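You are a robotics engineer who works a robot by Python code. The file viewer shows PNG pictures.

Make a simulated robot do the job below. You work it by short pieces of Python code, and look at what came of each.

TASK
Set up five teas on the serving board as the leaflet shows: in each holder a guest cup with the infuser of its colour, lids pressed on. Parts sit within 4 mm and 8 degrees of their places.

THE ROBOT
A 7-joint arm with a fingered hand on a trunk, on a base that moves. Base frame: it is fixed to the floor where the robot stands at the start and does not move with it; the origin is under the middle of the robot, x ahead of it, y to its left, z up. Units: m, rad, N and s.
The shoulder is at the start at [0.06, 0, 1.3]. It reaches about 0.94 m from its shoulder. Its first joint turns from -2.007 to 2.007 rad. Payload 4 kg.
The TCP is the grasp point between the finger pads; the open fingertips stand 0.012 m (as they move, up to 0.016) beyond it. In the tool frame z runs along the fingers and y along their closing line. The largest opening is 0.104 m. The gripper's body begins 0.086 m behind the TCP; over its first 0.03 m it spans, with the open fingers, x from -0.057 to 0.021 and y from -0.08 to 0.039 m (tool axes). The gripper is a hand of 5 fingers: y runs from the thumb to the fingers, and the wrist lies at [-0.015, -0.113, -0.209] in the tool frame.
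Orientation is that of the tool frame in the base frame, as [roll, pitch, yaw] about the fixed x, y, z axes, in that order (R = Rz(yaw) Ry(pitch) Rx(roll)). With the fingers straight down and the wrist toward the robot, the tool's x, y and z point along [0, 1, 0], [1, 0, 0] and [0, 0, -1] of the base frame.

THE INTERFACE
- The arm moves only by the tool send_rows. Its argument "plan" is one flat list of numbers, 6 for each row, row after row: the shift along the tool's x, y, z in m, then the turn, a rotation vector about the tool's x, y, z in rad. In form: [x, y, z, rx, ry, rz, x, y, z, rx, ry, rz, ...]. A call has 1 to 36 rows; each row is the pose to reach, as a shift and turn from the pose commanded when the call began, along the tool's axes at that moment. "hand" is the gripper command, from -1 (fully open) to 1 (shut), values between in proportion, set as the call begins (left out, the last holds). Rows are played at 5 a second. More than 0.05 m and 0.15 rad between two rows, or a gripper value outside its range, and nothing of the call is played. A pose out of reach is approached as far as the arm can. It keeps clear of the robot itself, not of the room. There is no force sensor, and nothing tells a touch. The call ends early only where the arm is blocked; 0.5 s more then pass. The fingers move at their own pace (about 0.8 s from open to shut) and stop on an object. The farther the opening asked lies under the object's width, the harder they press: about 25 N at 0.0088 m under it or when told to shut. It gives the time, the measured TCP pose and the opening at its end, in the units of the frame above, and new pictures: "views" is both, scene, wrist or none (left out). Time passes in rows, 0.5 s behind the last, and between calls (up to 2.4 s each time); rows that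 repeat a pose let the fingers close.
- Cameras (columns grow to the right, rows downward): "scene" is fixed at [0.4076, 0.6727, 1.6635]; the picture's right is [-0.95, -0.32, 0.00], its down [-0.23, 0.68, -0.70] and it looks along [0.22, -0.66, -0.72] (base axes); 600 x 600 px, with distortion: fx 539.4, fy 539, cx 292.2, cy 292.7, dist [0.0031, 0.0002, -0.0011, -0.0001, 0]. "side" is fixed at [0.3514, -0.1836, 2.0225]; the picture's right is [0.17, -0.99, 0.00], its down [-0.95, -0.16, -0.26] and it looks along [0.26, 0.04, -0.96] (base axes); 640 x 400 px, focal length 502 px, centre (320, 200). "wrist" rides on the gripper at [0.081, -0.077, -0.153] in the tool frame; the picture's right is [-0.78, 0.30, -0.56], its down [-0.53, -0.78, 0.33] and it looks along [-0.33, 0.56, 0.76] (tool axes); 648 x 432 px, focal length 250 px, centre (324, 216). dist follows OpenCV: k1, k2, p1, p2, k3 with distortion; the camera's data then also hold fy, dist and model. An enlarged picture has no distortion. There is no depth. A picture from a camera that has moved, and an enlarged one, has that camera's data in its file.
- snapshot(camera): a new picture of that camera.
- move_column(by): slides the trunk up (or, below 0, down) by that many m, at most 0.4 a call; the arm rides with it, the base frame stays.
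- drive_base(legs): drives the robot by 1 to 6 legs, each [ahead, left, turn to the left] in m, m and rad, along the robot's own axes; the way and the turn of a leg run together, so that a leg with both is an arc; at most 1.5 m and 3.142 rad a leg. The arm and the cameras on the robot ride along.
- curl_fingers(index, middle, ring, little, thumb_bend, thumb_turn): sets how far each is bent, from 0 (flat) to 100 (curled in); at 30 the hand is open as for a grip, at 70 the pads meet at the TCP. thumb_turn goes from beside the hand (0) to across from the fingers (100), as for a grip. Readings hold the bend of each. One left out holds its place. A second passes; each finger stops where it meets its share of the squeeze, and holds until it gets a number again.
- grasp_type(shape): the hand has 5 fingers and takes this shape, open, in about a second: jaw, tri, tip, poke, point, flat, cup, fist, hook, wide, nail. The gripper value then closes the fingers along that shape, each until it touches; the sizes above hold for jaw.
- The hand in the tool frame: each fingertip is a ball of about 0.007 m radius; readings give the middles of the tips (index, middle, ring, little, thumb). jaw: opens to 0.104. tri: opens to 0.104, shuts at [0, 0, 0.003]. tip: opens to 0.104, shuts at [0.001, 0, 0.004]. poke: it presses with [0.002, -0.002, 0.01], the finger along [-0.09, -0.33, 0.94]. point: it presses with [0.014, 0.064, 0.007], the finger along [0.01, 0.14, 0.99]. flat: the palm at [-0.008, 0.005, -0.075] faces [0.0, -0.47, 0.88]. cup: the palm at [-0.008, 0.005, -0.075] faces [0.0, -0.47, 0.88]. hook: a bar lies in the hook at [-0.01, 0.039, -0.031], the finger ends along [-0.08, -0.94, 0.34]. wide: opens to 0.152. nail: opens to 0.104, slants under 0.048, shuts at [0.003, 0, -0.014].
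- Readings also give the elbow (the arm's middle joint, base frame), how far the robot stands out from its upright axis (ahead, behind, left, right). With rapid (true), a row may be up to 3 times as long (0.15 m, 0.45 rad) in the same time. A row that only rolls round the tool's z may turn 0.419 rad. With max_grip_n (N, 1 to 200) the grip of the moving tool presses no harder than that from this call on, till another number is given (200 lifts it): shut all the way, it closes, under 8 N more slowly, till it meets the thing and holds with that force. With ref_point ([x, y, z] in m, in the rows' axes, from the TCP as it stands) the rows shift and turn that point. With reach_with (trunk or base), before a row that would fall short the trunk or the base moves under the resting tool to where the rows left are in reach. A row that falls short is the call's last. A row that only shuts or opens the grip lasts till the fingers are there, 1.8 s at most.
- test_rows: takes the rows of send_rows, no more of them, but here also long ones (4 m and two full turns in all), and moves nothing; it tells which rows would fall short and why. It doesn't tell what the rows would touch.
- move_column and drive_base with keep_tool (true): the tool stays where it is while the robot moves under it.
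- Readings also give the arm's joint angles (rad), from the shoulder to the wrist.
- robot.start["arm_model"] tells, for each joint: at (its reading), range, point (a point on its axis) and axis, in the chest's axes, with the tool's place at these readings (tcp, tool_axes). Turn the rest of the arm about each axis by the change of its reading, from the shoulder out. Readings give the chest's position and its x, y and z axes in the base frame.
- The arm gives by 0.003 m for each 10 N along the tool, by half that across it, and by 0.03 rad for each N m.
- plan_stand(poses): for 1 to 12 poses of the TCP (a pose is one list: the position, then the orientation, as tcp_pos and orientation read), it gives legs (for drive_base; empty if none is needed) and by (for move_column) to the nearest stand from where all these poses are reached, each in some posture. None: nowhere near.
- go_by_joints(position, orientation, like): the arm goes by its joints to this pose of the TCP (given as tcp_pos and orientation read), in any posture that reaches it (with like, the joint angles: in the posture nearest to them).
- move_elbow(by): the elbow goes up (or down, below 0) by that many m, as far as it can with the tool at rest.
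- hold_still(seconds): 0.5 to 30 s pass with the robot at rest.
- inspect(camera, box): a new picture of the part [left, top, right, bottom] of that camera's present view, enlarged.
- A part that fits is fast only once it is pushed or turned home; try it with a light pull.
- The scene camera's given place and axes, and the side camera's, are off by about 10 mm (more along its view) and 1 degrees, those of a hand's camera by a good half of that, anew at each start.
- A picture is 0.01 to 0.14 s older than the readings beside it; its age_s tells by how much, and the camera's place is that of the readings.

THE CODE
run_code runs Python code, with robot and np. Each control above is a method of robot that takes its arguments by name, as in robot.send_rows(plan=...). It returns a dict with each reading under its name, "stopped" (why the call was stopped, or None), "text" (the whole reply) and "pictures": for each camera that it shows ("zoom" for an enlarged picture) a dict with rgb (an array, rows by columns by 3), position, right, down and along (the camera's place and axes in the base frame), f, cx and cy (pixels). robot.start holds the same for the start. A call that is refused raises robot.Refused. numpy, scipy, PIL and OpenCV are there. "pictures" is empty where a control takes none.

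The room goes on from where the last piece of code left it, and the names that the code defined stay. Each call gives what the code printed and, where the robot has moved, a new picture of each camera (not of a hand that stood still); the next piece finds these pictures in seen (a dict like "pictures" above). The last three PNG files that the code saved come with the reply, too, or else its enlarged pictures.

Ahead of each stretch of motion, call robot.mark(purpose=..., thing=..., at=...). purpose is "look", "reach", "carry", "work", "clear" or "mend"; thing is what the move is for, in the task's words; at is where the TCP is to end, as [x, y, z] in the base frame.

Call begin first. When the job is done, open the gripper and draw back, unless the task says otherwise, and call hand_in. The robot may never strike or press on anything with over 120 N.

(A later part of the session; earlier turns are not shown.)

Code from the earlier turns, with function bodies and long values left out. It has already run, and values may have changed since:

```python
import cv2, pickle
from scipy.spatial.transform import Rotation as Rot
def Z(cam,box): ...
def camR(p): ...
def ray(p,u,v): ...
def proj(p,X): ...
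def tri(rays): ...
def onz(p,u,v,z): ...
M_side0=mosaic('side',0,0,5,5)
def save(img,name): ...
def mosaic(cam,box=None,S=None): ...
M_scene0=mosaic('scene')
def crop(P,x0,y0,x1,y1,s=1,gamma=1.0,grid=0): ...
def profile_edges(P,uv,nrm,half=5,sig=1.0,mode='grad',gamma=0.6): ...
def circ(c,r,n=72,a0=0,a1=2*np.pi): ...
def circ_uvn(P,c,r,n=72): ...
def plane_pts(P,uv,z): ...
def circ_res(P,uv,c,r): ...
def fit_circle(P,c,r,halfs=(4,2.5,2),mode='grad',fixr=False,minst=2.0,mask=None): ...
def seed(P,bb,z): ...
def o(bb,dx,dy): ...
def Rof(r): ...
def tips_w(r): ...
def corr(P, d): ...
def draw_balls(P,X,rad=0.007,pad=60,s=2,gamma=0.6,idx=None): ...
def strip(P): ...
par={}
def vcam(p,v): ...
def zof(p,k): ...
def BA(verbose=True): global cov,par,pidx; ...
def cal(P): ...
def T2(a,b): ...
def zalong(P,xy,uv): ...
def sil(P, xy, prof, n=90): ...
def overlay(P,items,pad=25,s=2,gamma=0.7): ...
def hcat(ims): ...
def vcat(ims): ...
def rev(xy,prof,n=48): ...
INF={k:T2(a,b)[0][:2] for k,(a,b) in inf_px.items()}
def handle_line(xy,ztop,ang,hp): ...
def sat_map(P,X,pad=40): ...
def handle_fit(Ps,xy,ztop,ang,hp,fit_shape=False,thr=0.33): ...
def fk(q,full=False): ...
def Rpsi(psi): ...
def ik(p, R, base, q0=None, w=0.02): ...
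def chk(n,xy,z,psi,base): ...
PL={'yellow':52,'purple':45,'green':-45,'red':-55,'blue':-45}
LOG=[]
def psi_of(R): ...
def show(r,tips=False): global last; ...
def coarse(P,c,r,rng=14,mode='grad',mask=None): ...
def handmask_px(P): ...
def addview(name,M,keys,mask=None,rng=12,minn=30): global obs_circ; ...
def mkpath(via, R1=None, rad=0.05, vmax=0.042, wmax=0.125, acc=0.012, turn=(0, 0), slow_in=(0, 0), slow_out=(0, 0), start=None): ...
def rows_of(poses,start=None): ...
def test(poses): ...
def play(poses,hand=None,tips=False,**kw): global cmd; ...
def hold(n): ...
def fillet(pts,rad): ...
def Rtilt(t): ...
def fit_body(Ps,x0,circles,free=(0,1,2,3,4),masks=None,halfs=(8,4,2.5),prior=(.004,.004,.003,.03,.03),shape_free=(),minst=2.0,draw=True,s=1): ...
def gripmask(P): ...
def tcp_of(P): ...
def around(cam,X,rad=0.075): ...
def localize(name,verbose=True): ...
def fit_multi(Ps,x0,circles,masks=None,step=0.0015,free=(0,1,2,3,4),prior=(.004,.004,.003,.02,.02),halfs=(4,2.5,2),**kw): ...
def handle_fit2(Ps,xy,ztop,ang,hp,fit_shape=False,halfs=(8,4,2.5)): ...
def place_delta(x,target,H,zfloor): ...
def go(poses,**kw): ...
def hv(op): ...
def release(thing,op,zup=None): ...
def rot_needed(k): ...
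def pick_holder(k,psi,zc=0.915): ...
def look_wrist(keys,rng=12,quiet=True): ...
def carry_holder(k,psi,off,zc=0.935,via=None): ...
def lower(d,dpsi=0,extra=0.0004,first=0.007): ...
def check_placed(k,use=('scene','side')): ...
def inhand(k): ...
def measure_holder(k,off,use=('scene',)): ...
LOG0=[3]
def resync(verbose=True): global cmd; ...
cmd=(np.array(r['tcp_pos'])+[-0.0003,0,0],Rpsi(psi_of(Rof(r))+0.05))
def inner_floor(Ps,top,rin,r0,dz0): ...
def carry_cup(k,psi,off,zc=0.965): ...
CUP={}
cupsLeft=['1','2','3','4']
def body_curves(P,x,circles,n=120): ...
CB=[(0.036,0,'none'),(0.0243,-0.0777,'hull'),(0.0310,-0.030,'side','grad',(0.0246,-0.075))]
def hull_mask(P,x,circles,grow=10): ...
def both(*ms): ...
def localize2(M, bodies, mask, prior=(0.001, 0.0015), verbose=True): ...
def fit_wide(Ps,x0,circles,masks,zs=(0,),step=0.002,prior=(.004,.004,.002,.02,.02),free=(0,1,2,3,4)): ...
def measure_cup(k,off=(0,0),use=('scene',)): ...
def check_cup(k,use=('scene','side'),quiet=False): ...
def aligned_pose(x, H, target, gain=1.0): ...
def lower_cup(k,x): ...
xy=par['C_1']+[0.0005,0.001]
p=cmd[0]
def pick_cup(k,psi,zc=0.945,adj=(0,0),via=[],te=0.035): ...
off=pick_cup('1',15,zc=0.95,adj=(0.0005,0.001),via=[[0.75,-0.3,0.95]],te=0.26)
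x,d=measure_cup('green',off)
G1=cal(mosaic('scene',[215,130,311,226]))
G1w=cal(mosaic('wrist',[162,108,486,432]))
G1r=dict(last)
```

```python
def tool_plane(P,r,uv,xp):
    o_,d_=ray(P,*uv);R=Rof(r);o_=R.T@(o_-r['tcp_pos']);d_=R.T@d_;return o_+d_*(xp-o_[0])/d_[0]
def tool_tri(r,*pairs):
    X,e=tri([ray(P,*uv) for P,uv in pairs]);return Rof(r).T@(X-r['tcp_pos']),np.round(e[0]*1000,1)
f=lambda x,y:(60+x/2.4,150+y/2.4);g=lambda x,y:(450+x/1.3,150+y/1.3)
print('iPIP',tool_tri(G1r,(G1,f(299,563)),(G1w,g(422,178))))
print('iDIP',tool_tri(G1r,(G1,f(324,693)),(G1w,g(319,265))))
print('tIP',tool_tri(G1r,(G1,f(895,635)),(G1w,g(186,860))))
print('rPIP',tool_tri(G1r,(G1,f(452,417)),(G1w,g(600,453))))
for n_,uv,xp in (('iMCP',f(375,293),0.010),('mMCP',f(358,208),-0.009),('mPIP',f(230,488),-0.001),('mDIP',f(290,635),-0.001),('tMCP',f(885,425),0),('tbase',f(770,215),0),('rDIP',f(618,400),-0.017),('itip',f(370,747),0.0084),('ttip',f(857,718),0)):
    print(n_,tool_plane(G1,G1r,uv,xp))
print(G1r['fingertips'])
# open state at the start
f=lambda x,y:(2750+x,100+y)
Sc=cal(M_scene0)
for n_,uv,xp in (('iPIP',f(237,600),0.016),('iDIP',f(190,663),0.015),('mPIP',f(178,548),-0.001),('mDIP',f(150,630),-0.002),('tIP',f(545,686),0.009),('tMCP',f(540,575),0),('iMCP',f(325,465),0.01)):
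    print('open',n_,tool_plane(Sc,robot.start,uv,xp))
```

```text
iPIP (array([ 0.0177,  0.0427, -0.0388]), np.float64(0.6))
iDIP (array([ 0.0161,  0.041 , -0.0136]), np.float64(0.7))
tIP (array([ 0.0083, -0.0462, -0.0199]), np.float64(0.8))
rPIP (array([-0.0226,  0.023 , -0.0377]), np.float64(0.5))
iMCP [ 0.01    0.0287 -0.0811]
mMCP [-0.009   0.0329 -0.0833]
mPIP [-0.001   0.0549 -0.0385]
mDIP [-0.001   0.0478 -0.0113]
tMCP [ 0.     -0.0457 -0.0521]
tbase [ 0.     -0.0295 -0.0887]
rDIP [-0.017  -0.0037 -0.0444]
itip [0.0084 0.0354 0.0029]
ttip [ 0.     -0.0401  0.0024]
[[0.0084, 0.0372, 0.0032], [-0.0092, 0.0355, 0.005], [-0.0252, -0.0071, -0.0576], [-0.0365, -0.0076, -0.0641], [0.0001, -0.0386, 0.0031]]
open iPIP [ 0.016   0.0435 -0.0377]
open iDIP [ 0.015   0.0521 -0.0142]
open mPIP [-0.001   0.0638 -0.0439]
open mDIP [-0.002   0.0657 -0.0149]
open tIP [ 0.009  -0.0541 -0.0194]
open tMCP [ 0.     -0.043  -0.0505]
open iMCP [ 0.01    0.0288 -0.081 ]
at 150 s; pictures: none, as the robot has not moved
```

```python
p=cmd[0]
play(mkpath([[p[0],p[1],0.93],[p[0]-0.01,p[1]+0.02,0.96]],15,rad=0.02))
resync()
def drive(leg):
    global cmd
    r=robot.drive_base(legs=[leg]);R=Rof(r)
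    dpsi=psi_of(R)-psi_of(Rof(last))
    cmd=(np.array(r['tcp_pos']),Rot.from_euler('z',np.radians(0.5*(psi_of(R)-psi_of(cmd[1]))+0.5*dpsi)).as_matrix()@cmd[1]);LOG0[0]=len(LOG);show(r);return r
robot.mark(purpose='reach',thing='red infuser',at=[0.712,0.299,0.871])
drive([-0.003,0.379,0])
r=robot.grasp_type(shape='tip');show(r,True)
ims=[check_cup(k) for k in PL]
save(vcat([hcat(ims[:2]),hcat(ims[2:4]),ims[4]]),'a.png')
```

```text
t 151.5 tcp [ 0.7432 -0.2278  0.9609] psi 14.97 tilt [-0.18 -0.11] open 0.0925 stopped None err_mm [0.6 0.5 0.9]
   q [0.023, 0.7, 0.271, 1.925, 0.688, -0.141, -0.853] base [0.1848, -0.3495, -0.007] chest [0.1879, -0.3453, 1.1984]
resync mm [0.04 0.03 0.03] deg [-0.004  0.008 -0.002] rms [0.82 1.27 0.88 0.88 1.13 0.77]
t 154.3 tcp [0.7394 0.1605 0.9594] psi 15.54 tilt [-0.17 -0.17] open 0.0925 stopped None err_mm [0. 0. 0.]
   q [0.023, 0.7, 0.269, 1.925, 0.688, -0.141, -0.853] base [0.1812, 0.0372, 0.002] chest [0.1839, 0.0362, 1.1988]
t 155.2 tcp [0.7394 0.1603 0.9595] psi 15.54 tilt [-0.17 -0.17] open 0.0965 stopped None err_mm [ 0.  -0.2  0.1]
   q [0.023, 0.7, 0.269, 1.925, 0.688, -0.141, -0.853] base [0.1812, 0.0375, 0.002] chest [0.1839, 0.0362, 1.1989]
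   bend [31.0, 92.0, 95.0, 96.0, 34.0, 97.0] tips [[0.0008, 0.0577, 0.0027], [-0.0084, -0.0028, -0.0459], [-0.0241, -0.007, -0.0554], [-0.0368, -0.0076, -0.0619], [-0.0004, -0.0591, 0.0029]]
yellow cup [ 0.6712 -0.0597  0.8966] (213, 223) to holder [ 1.4 -0.2] to pocket [ 0.  -1.2]
purple cup [ 0.6561 -0.1762  0.8966] (212, 216) to holder [-0.9  1. ] to pocket [-1.1  1.3]
green cup [ 0.7521 -0.2499  0.8967] (110, 124) to holder [-1.2 -0.4] to pocket [-0.2 -0.9]
red cup [ 0.7669 -0.128   0.8933] (120, 122) to holder [0.6 1.4] to pocket [0.7 2. ]
blue cup [ 0.7789 -0.0113  0.896 ] (141, 144) to holder [-1.1  0.8] to pocket [-1.3 -0.3]
at 161 s; pictures: scene, wrist, side, a.png
```

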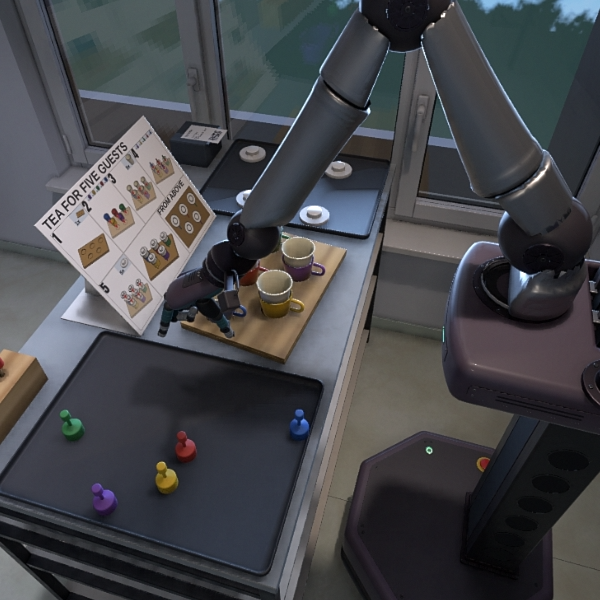

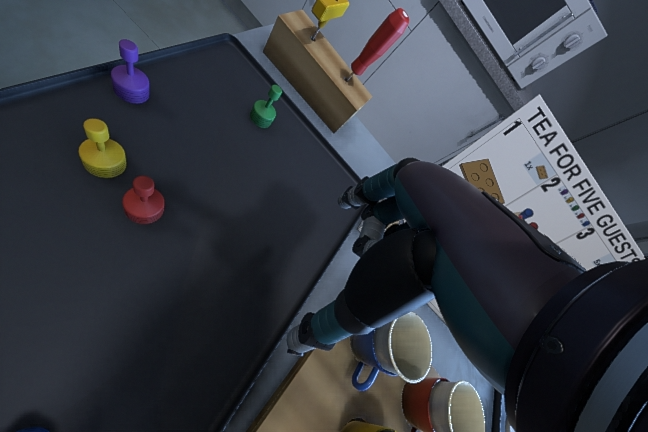

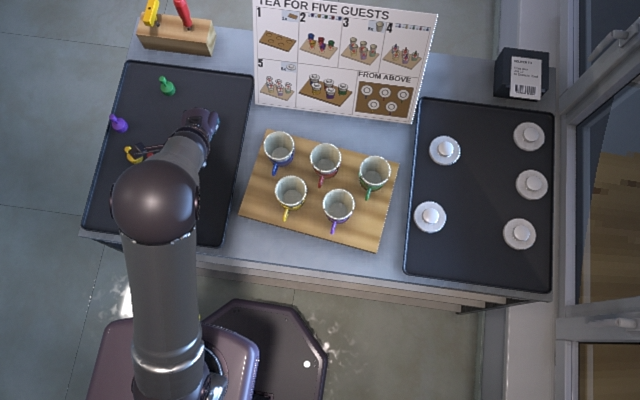

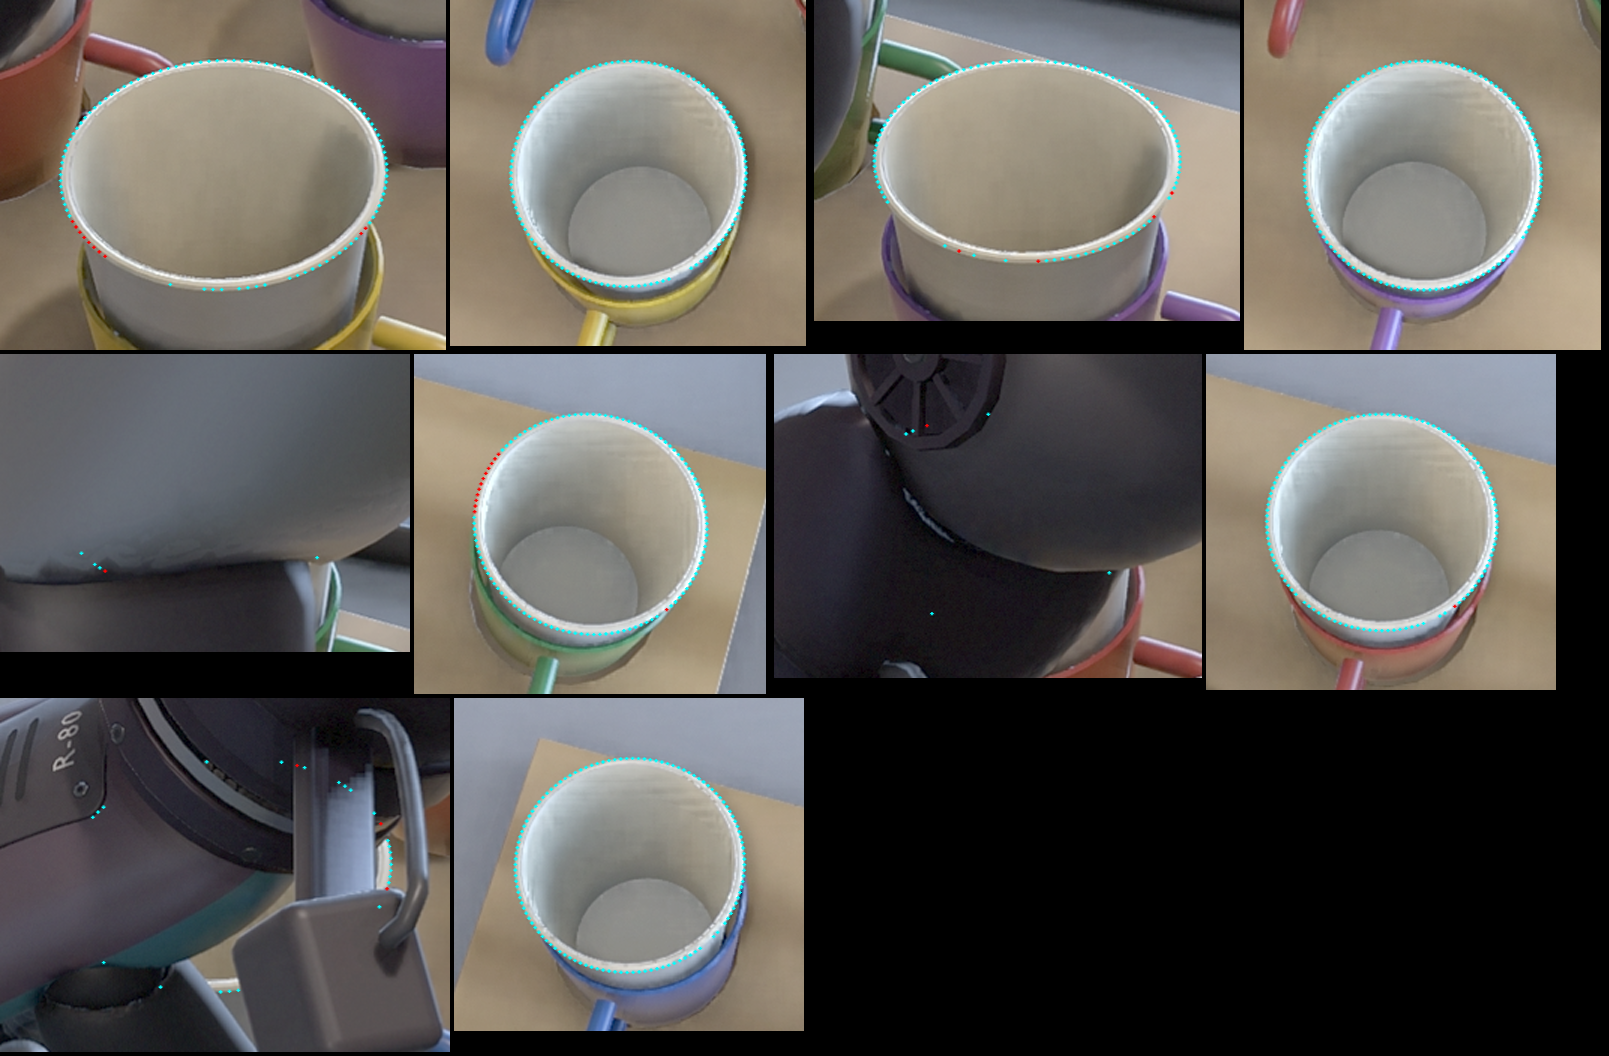

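```python
CUP['red']=np.array([0.7658,-0.1281]);par['U_red']=CUP['red'].copy()
Sc,Sd=cal(M_scene0),cal(M_side0)
IC=[(0.0168,-0.064,'hull'),(0.0075,-0.0025,'side','grad',(0.0075,-0.0115)),(0.0168,-0.044,'side','grad',(0.0168,-0.062)),(0.0068,-0.0003,'hull'),(0.0027,-0.024,'side','grad',(0.0027,-0.030))]
Mi=mosaic('wrist');Wi=cal(Mi)
ims=[]
for k in INF:
    x,cs,n,im=fit_body([Sc,Sd],[*INF[k],0.8705,0,0],IC[:4],free=(0,1,2),halfs=(6,3,2),shape_free=((0,0),(0,1),(1,0),(2,0)),s=2)
    print(k,x[:3],n,[np.round(c[:2],4).tolist() for c in cs]);INF[k]=x[:2].copy()
    if k!='blue':
        xw,_,n,im2=fit_body([Wi],x,cs,free=(0,1),halfs=(10,5,2),s=1.3);print('   wrist',(xw-x)[:2]*1000,n);im+=im2
    ims.append(hcat(im))
save(vcat(ims[1:4]),'a.png')
```

```text
blue [0.5386 0.2043 0.8728] (316, 336) [[0.017, -0.0643], [0.0076, -0.0025], [0.0171, -0.044], [0.0068, -0.0003]]
red [0.7124 0.301  0.8727] (370, 374) [[0.0169, -0.0643], [0.0075, -0.0025], [0.0171, -0.044], [0.0068, -0.0003]]
   wrist [0.7558 1.7012] (175, 182)
yellow [0.7194 0.36   0.8729] (374, 377) [[0.0169, -0.0644], [0.0075, -0.0025], [0.017, -0.044], [0.0068, -0.0003]]
   wrist [0.8073 1.6703] (182, 188)
purple [0.7978 0.4217 0.8727] (351, 360) [[0.017, -0.0641], [0.0074, -0.0025], [0.0169, -0.044], [0.0068, -0.0003]]
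   wrist [0.8767 1.5098] (189, 192)
green [0.9214 0.3228 0.8724] (356, 369) [[0.0169, -0.0639], [0.0074, -0.0025], [0.0169, -0.044], [0.0068, -0.0003]]
   wrist [1.0975 1.2939] (171, 187)
at 169 s; pictures: a.png
```

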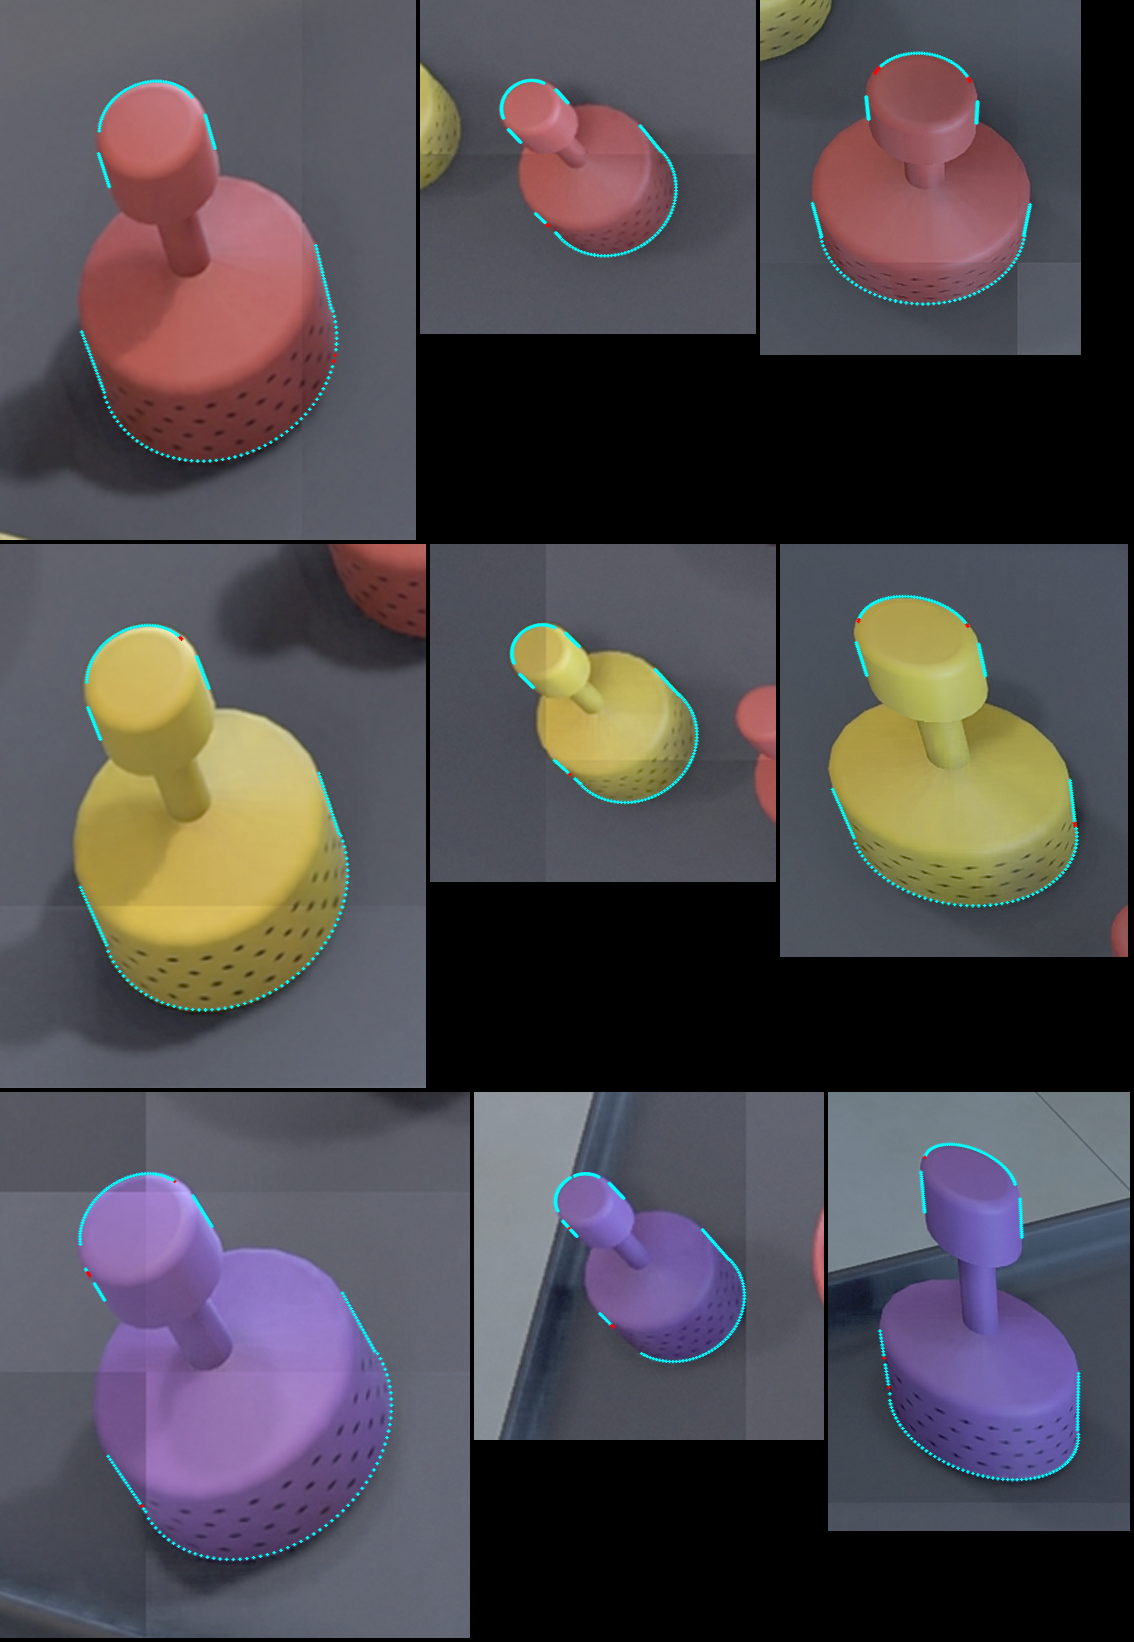

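```python
IC=[(0.0169,-0.0643,'hull'),(0.0075,-0.0025,'side','grad',(0.0075,-0.0115)),(0.017,-0.044,'side','grad',(0.017,-0.062)),(0.0068,-0.0003,'hull')]
cmd=(cmd[0]-[0.0005,0.001,0],cmd[1])
xy=INF['red']
pp=mkpath([[*xy,0.935],[*xy,0.895]],15,rad=[(0.06,0.03)])
go(pp,hand=hv(0.026),tips=True,max_grip_n=6)
resync()
G2=around('scene',[*xy,0.92]);G2w=cal(mosaic('wrist',[162,108,486,432]));G2r=dict(last)
save(crop(G2,0,0,576,576,s=2,gamma=.6,grid=50),'a.png')
save(crop(G2w,400,150,1000,950,s=1.3,gamma=.6,grid=50),'b.png')
```

```text
t 173.5 tcp [0.7119 0.2995 0.8931] psi 15.02 tilt [-0.32 -0.26] open 0.0281 stopped None err_mm [-0.5 -1.5 -1.9]
   q [-0.412, 0.899, 0.161, 1.798, 0.941, -0.314, -0.789] base [0.1812, 0.0374, 0.002] chest [0.1828, 0.0357, 1.1999]
   bend [60.0, 93.0, 95.0, 96.0, 59.0, 100.0] tips [[-0.0002, 0.0202, 0.0037], [-0.0087, -0.0029, -0.0463], [-0.025, -0.0063, -0.0548], [-0.0361, -0.0084, -0.0617], [0.0006, -0.021, 0.0031]]
resync mm [-0.33 -0.65 -0.74] deg [-0.212  0.203  0.002] rms [0.18 0.67 0.9  0.42 0.66 0.16]
at 173 s; pictures: scene, wrist, side, a.png, b.png
```

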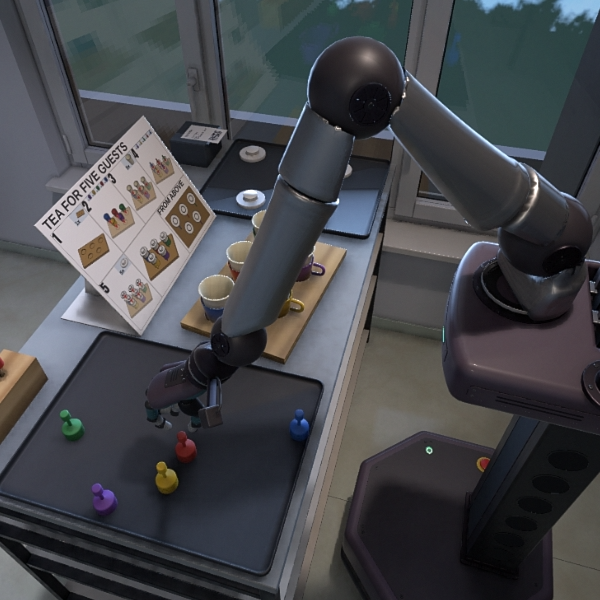

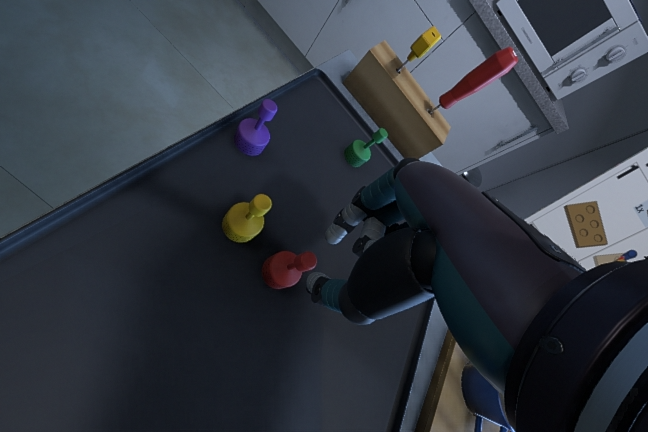

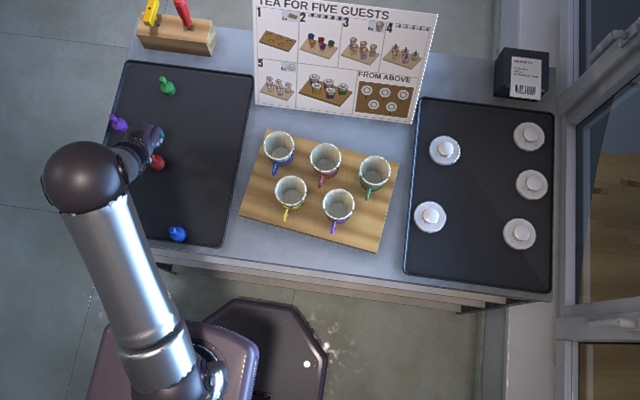

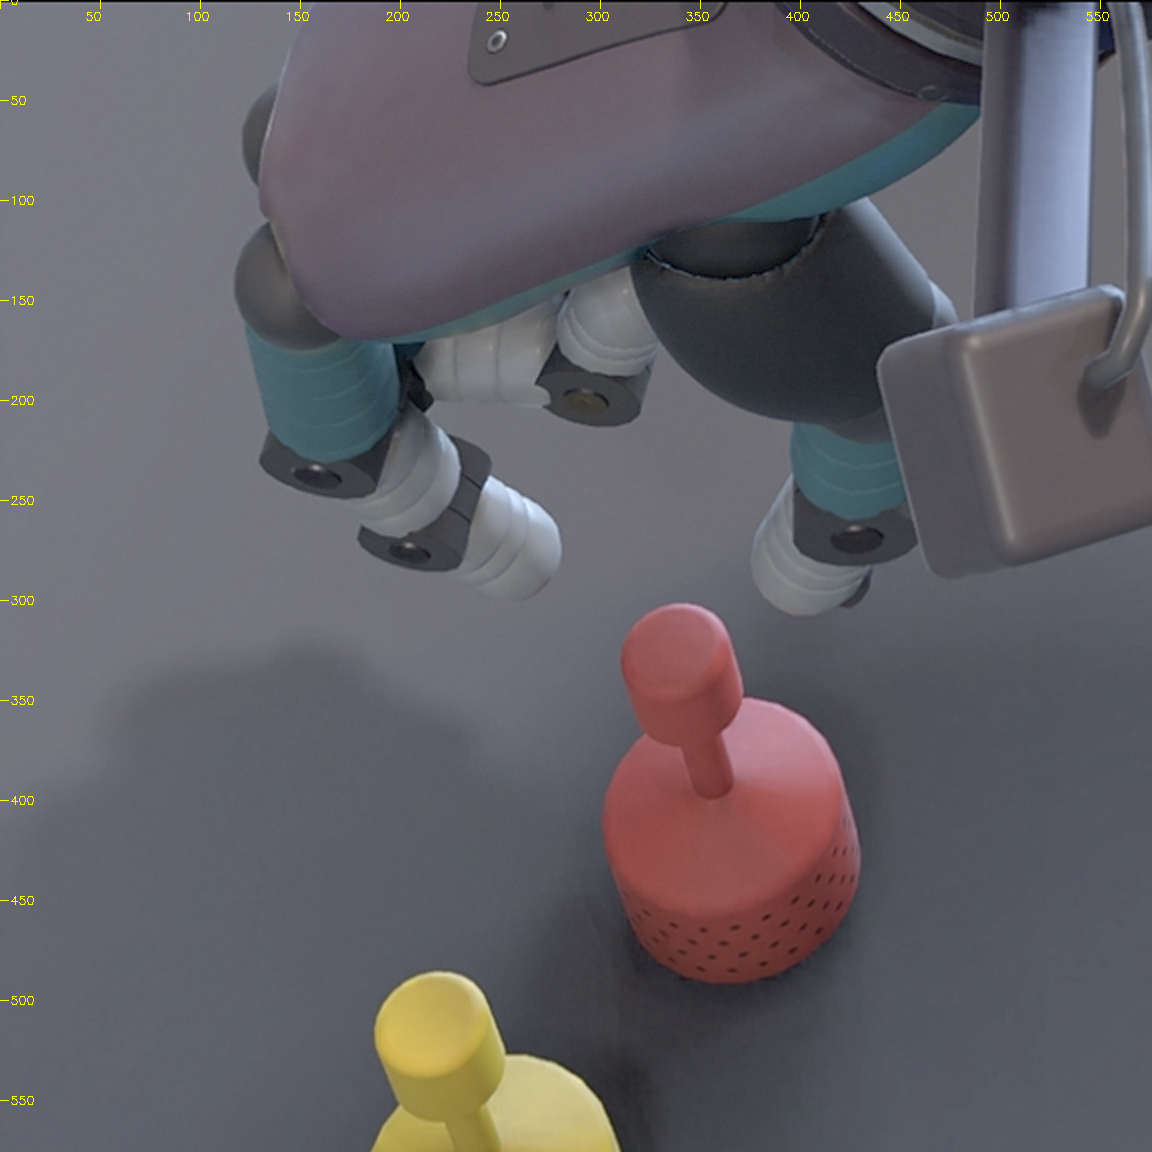

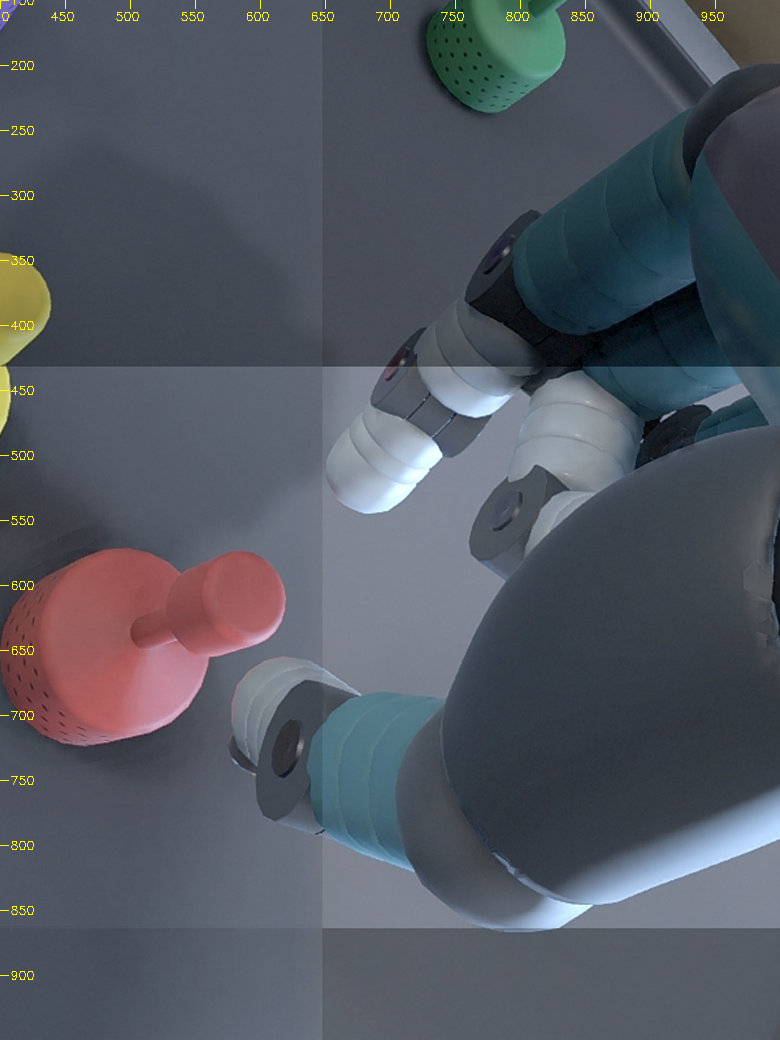

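```python
f=lambda x,y:(x/2,y/2);g=lambda x,y:(400+x/1.3,150+y/1.3)
# pose of the wrist camera from the infusers
bodies=[([*INF[k],0.8727,0,0],IC) for k in ('red','yellow','green','purple')]
Mi=mosaic('wrist');W=localize2(Mi,bodies,lambda uv:np.ones(len(uv),bool))
dW=W['position']-cal(Mi)['position'];print('true tcp',np.array(last['tcp_pos'])+dW,'cmd',cmd[0])
G2w2=dict(G2w)
for k_ in ('position','right','down','along'): G2w2[k_]=W[k_]
r2=dict(G2r);r2['tcp_pos']=np.array(last['tcp_pos'])+dW
for n_,a,b in (('iPIP',f(316,475),g(497,255)),('iDIP',f(409,551),g(396,363)),('tIP',f(857,538),g(287,747)),('mDIP',f(586,400),g(507,512)),('itip',f(515,552),g(369,470)),('ttip',f(803,563),g(281,707))):
    print(n_,tool_tri(r2,(G2,a),(G2w2,b)))
print(G2r['fingertips'])
x,_,n,im=fit_body([G2w],[*INF['red'],0.8727,0,0],IC,free=(0,1),halfs=(10,5,2));print(x,n,Rof(last).T@(x[:3]-last['tcp_pos']))
print('wrist-only tips',tool_plane(G2w,G2r,g(369,470),0),tool_plane(G2w,G2r,g(281,707),0))
```

```text
localize2 shift_mm [ 0.1 -1.9  1.7] turn [ 0.0002 -0.0001 -0.0015] inl 741 749
true tcp [0.712  0.2976 0.8948] cmd [0.7121 0.3003 0.8943]
iPIP (array([ 0.0114,  0.0376, -0.0341]), np.float64(0.2))
iDIP (array([ 0.0087,  0.0305, -0.0106]), np.float64(0.2))
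tIP (array([ 0.0097, -0.0311, -0.0191]), np.float64(0.2))
mDIP (array([-0.0027,  0.0053, -0.0312]), np.float64(0.0))
itip (array([0.0011, 0.0201, 0.0018]), np.float64(0.0))
ttip (array([ 0.0018, -0.0194,  0.0017]), np.float64(0.2))
[[-0.0002, 0.0202, 0.0037], [-0.0087, -0.0029, -0.0463], [-0.025, -0.0063, -0.0548], [-0.0361, -0.0084, -0.0617], [0.0006, -0.021, 0.0031]]
[0.7117 0.3032 0.8727 0.     0.    ] (149, 182) [0.0037 0.0009 0.0204]
wrist-only tips [0.     0.0213 0.0039] [ 0.     -0.0181  0.0056]
at 173 s; pictures: 685_zoom.png, 686_zoom.png, 687_zoom.png
```

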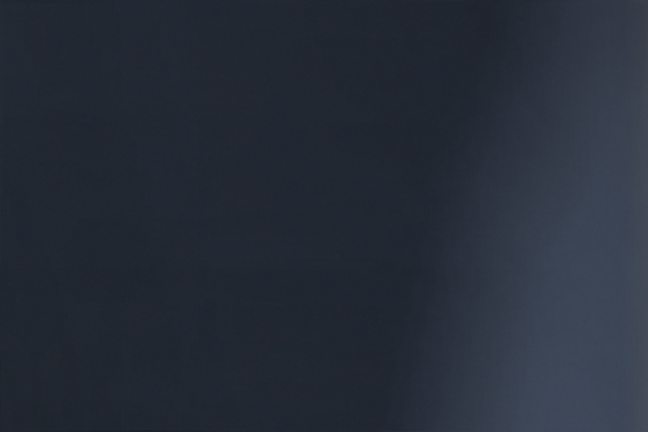

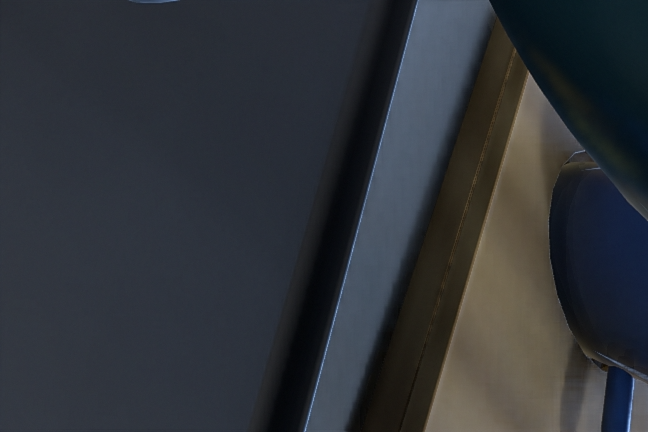

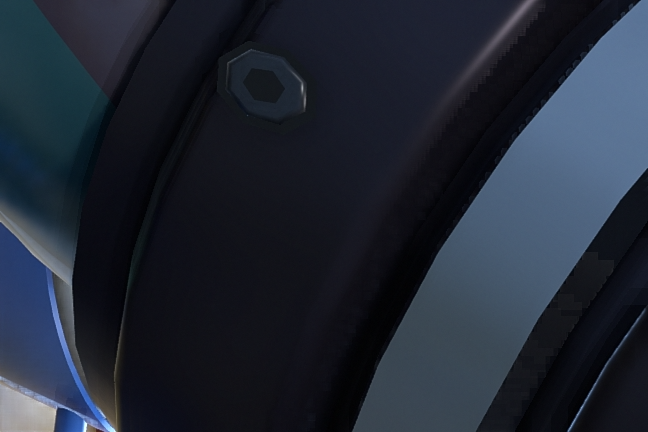

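```python
BIAS=np.array([0.0003,0.0013,0])   # commanded minus map, at this stand
p=np.r_[INF['red'],0.8715]+BIAS
play(mkpath([[p[0],p[1],0.884],p],15,rad=0.004,vmax=0.01,acc=0.006))
play(hold(1),hand=hv(0.010),max_grip_n=5,tips=True)
G3=around('scene',[*INF['red'],0.88]);G3w=cal(mosaic('wrist',[162,108,486,432]));G3r=dict(last)
save(crop(G3,50,50,526,526,s=2,gamma=.6,grid=50),'a.png')
save(crop(G3w,400,250,900,850,s=1.6,gamma=.6,grid=50),'b.png')
```

```text
t 174.8 tcp [0.7127 0.3025 0.8711] psi 14.97 tilt [ 0.06 -0.1 ] open 0.0281 stopped None err_mm [-0.   0.2 -0.4]
   q [-0.386, 0.967, 0.199, 1.773, 0.867, -0.367, -0.74] base [0.1812, 0.0374, 0.002] chest [0.1829, 0.0357, 1.1999]
t 176.2 tcp [0.7128 0.3025 0.8712] psi 14.97 tilt [ 0.06 -0.1 ] open 0.0135 stopped None err_mm [ 0.1  0.2 -0.3]
   q [-0.386, 0.967, 0.201, 1.773, 0.866, -0.367, -0.74] base [0.1812, 0.0374, 0.002] chest [0.1829, 0.0357, 1.1999]
   bend [67.0, 96.0, 98.0, 99.0, 64.0, 100.0] tips [[0.0004, 0.0111, 0.0038], [-0.0091, -0.0029, -0.0523], [-0.0255, -0.0072, -0.0599], [-0.0362, -0.0061, -0.0663], [0.0003, -0.0142, 0.0024]]
at 176 s; pictures: scene, wrist, side, a.png, b.png
```

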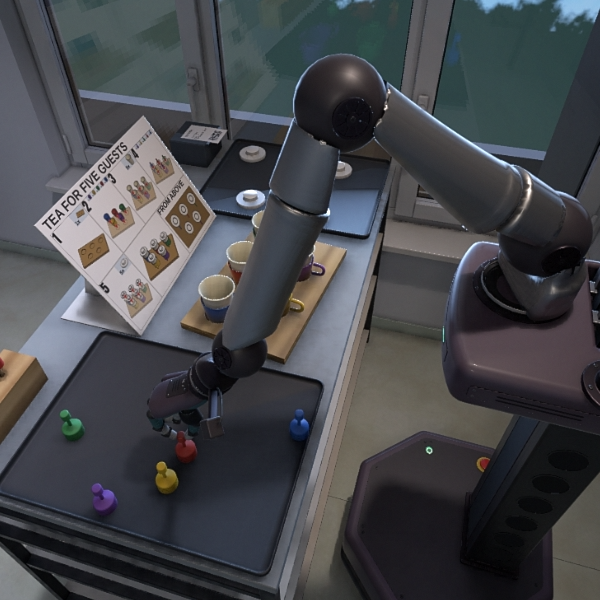

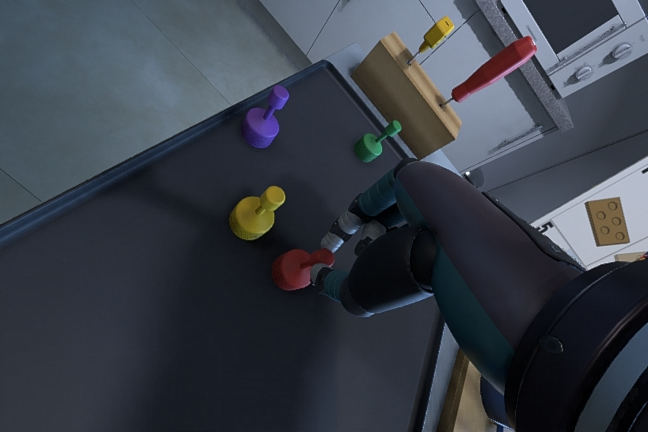

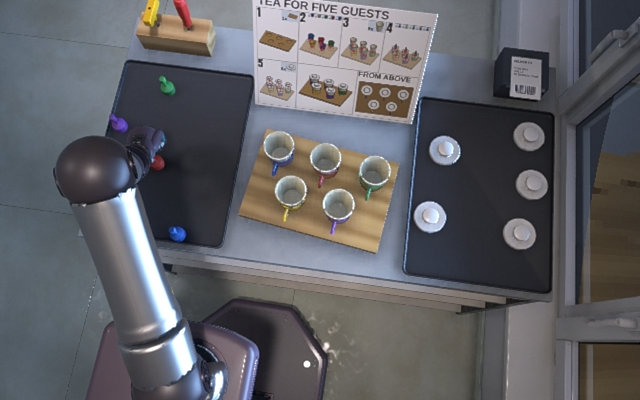

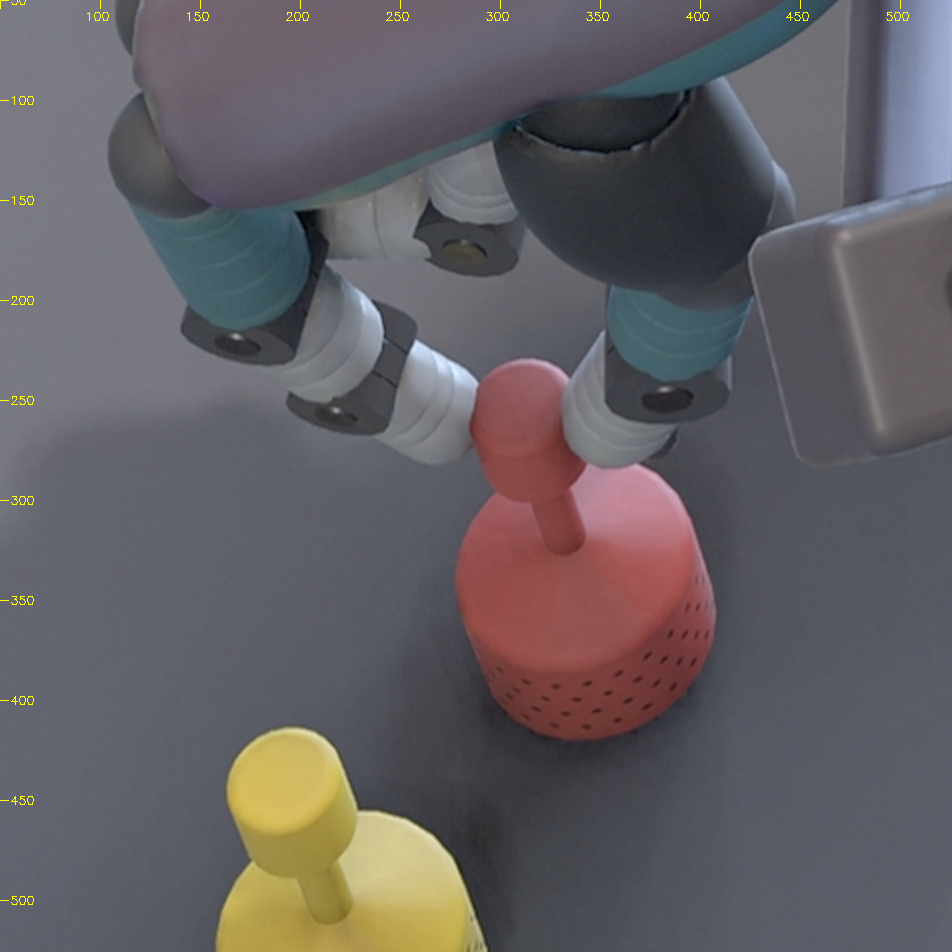

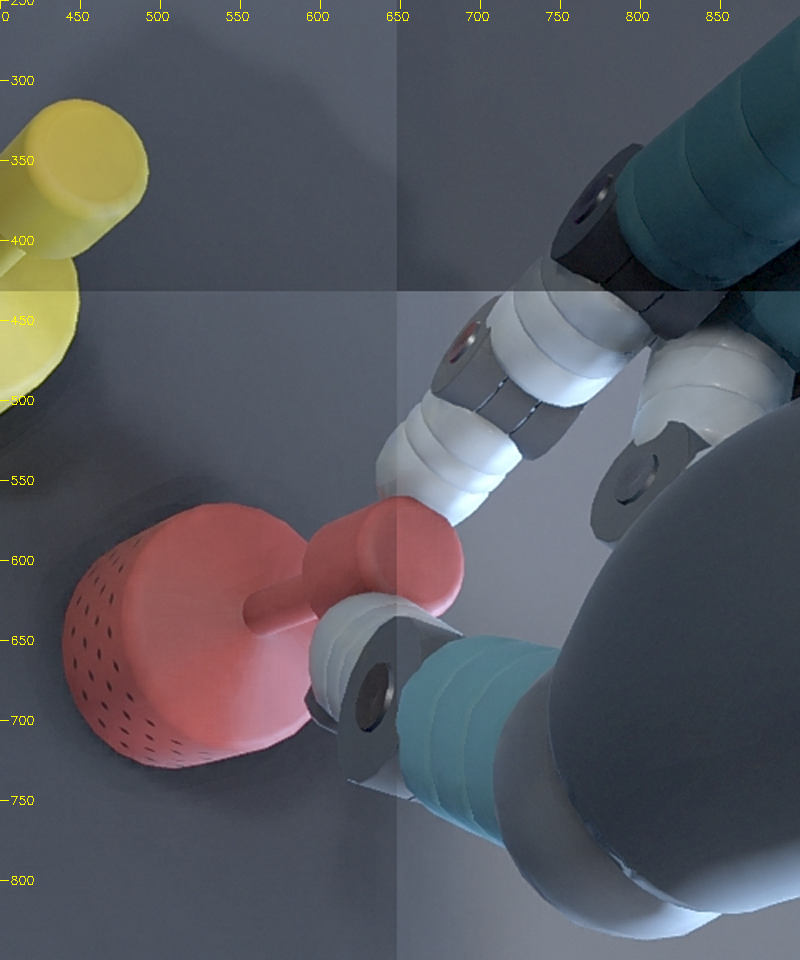

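```python
def pinchmask(P):
    S=P['f']/249.83
    poly=np.array([[395,158],[420,158],[520,222],[590,268],[648,255],[648,432],[520,432],[470,355],[430,305],[375,320],[345,316],[318,296],[307,280],[311,262],[330,262],[347,266],[352,255],[335,253],[318,244],[322,232],[350,205],[362,185]],np.float32)
    def m(uv):
        q=(uv-[P['cx'],P['cy']])/S+[324,216]
        return np.array([cv2.pointPolygonTest(poly,(float(a),float(b)),False)<0 for a,b in q])
    return m
Mi=mosaic('wrist');W=localize2(Mi,bodies[1:],lambda uv:np.ones(len(uv),bool));dW=W['position']-cal(Mi)['position']
G3w2=dict(G3w)
for k_ in ('position','right','down','along'): G3w2[k_]=W[k_]
x,_,n,im=fit_body([G3w2,G3],[*INF['red'],0.8727,0,0],IC,halfs=(10,5,2),masks=[pinchmask(G3w),None],s=2);print(x,n)
r2=dict(G3r);r2['tcp_pos']=x[:3]
f=lambda x,y:(50+x/2,50+y/2);g=lambda x,y:(400+x/1.6,250+y/1.6)
for n_,a,b in (('iPIP',f(236,343),g(594,199)),('iDIP',f(337,413),g(463,346)),('tIP',f(668,398),g(374,697)),('itip',f(433,417),g(432,476)),('ttip',f(611,416),g(372,655))):
    print(n_,'rel. knob top',tool_tri(r2,(G3,a),(G3w2,b)))
xw,_,n,im2=fit_body([G3w],x,IC,free=(0,1,2),halfs=(10,5,2),masks=[pinchmask(G3w)],s=2);print('in tool',Rof(last).T@(xw[:3]-last['tcp_pos']),n,'true tcp',np.array(last['tcp_pos'])+dW)
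save(hcat(im),'a.png')
```

```text
localize2 shift_mm [ 1.2 -0.9  1.1] turn [-0.0005  0.0009 -0.0016] inl 560 568
[0.713  0.3013 0.8732 0.0183 0.0038] (309, 324)
iPIP rel. knob top (array([ 0.0113,  0.0305, -0.0333]), np.float64(0.0))
iDIP rel. knob top (array([ 0.0076,  0.0222, -0.0085]), np.float64(0.2))
tIP rel. knob top (array([ 0.0081, -0.0242, -0.0167]), np.float64(0.1))
itip rel. knob top (array([-0.0009,  0.0132,  0.006 ]), np.float64(0.4))
ttip rel. knob top (array([-0.0004, -0.012 ,  0.0037]), np.float64(0.1))
in tool [ 0.0002 -0.0011 -0.001 ] (141, 143) true tcp [0.714  0.3016 0.8723]
at 176 s; pictures: a.png
```

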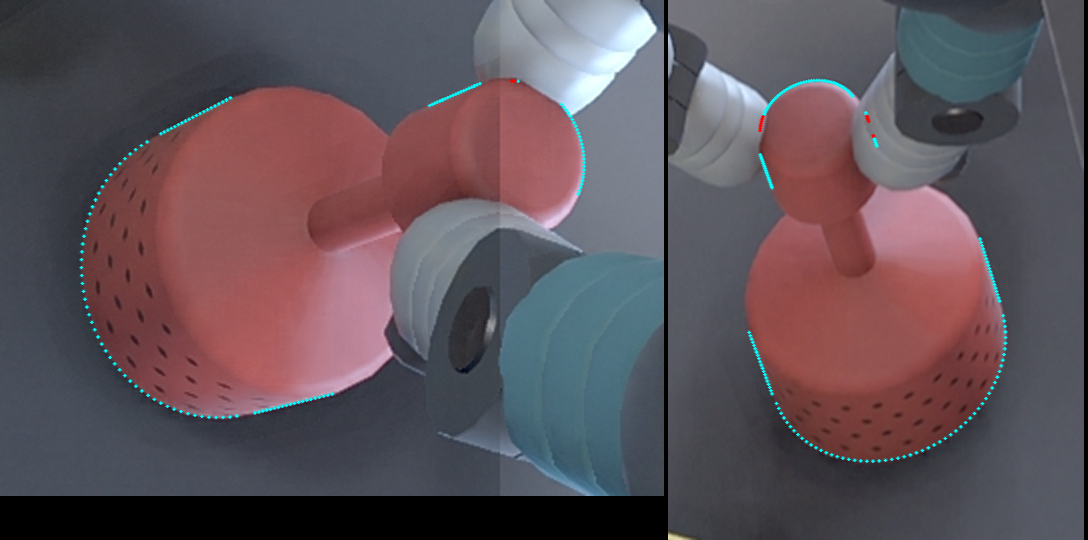

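```python
UC=[(0.037,0,'all','fall')]
def carry_inf(k,psi,off,zc=0.985):
    q=CUP[k]-(Rpsi(psi)@np.r_[off,0])[:2]+BIAS[:2]*0.5;p=cmd[0]
    robot.mark(purpose='carry',thing=k+' infuser',at=[*map(float,q),0.888])
    pp=mkpath([[p[0],p[1],zc],[*q,zc],[*q,0.955]],psi,rad=[(0.045,0.06),(0.04,0.018)],turn=(0.06,0.03),vmax=0.036,acc=0.009,slow_in=(0.01,0.008))
    go(pp,tips=True)
def measure_inf(k,off,use=('scene',)):
    M=mosaic('wrist');Wm=cal(M)
    x0=np.r_[np.array(last['tcp_pos'])+Rof(last)@np.r_[off,-0.001],0,0]
    xw,cs,n,im=fit_wide([Wm],x0,IC,[pinchmask(Wm)],prior=(.003,.003,.001,.05,.05));print('wrist raw',xw,n,'in tool',Rof(last).T@(xw[:3]-last['tcp_pos']))
    bodies=[([*CUP[c],0.8966,0,0],UC) for c in CUP]
    W=localize2(M,bodies,both(pinchmask(Wm),hull_mask(Wm,xw,[IC[0],IC[2],IC[3]])))
    xw[:3]+=W['position']-Wm['position']
    Ps=[W]+[around(c,[*CUP[k],0.935]) for c in use]
    x,cs,n,im=fit_wide(Ps,xw,IC,[pinchmask(W)]+[None]*len(use),step=0.001,prior=(.003,.003,.002,.05,.05));print('all',x,n)
    bot=x[:3]+Rtilt(x[3:5])@[0,0,-0.066];print('bottom to cup mm',(bot[:2]-CUP[k])*1000,'top',(x[:2]-CUP[k])*1000)
    save(hcat(im),'a.png')
    return x
off=np.array([0.0002,-0.0011])
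carry_inf('red',15,off)
x=measure_inf('red',off)
```

```text
t 181.5 tcp [ 0.7658 -0.1266  0.9542] psi 14.97 tilt [0.03 0.01] open 0.0143 stopped None err_mm [-1.3  0.8 -0.8]
   q [0.815, 0.869, 0.482, 1.686, 0.503, 0.211, -1.304] base [0.1812, 0.0374, 0.002] chest [0.1837, 0.0341, 1.1995]
   bend [67.0, 100.0, 100.0, 100.0, 64.0, 100.0] tips [[0.0004, 0.0111, 0.0038], [-0.0086, -0.0033, -0.0565], [-0.0245, -0.0044, -0.0634], [-0.0375, -0.0059, -0.0695], [0.0003, -0.0142, 0.0024]]
wrist raw [ 0.7656 -0.1274  0.9554  0.0211  0.0073] (135, 138) in tool [-0.0008 -0.0004 -0.0012]
localize2 shift_mm [ 0.1 -1.7  0.1] turn [ 0.0001 -0.0062  0.0007] inl 482 493
all [ 0.765  -0.1282  0.9551  0.0236  0.0043] (271, 293)
bottom to cup mm [-2.3996 -0.3709] top [-0.8442 -0.0893]
at 182 s; pictures: scene, wrist, side, a.png
```

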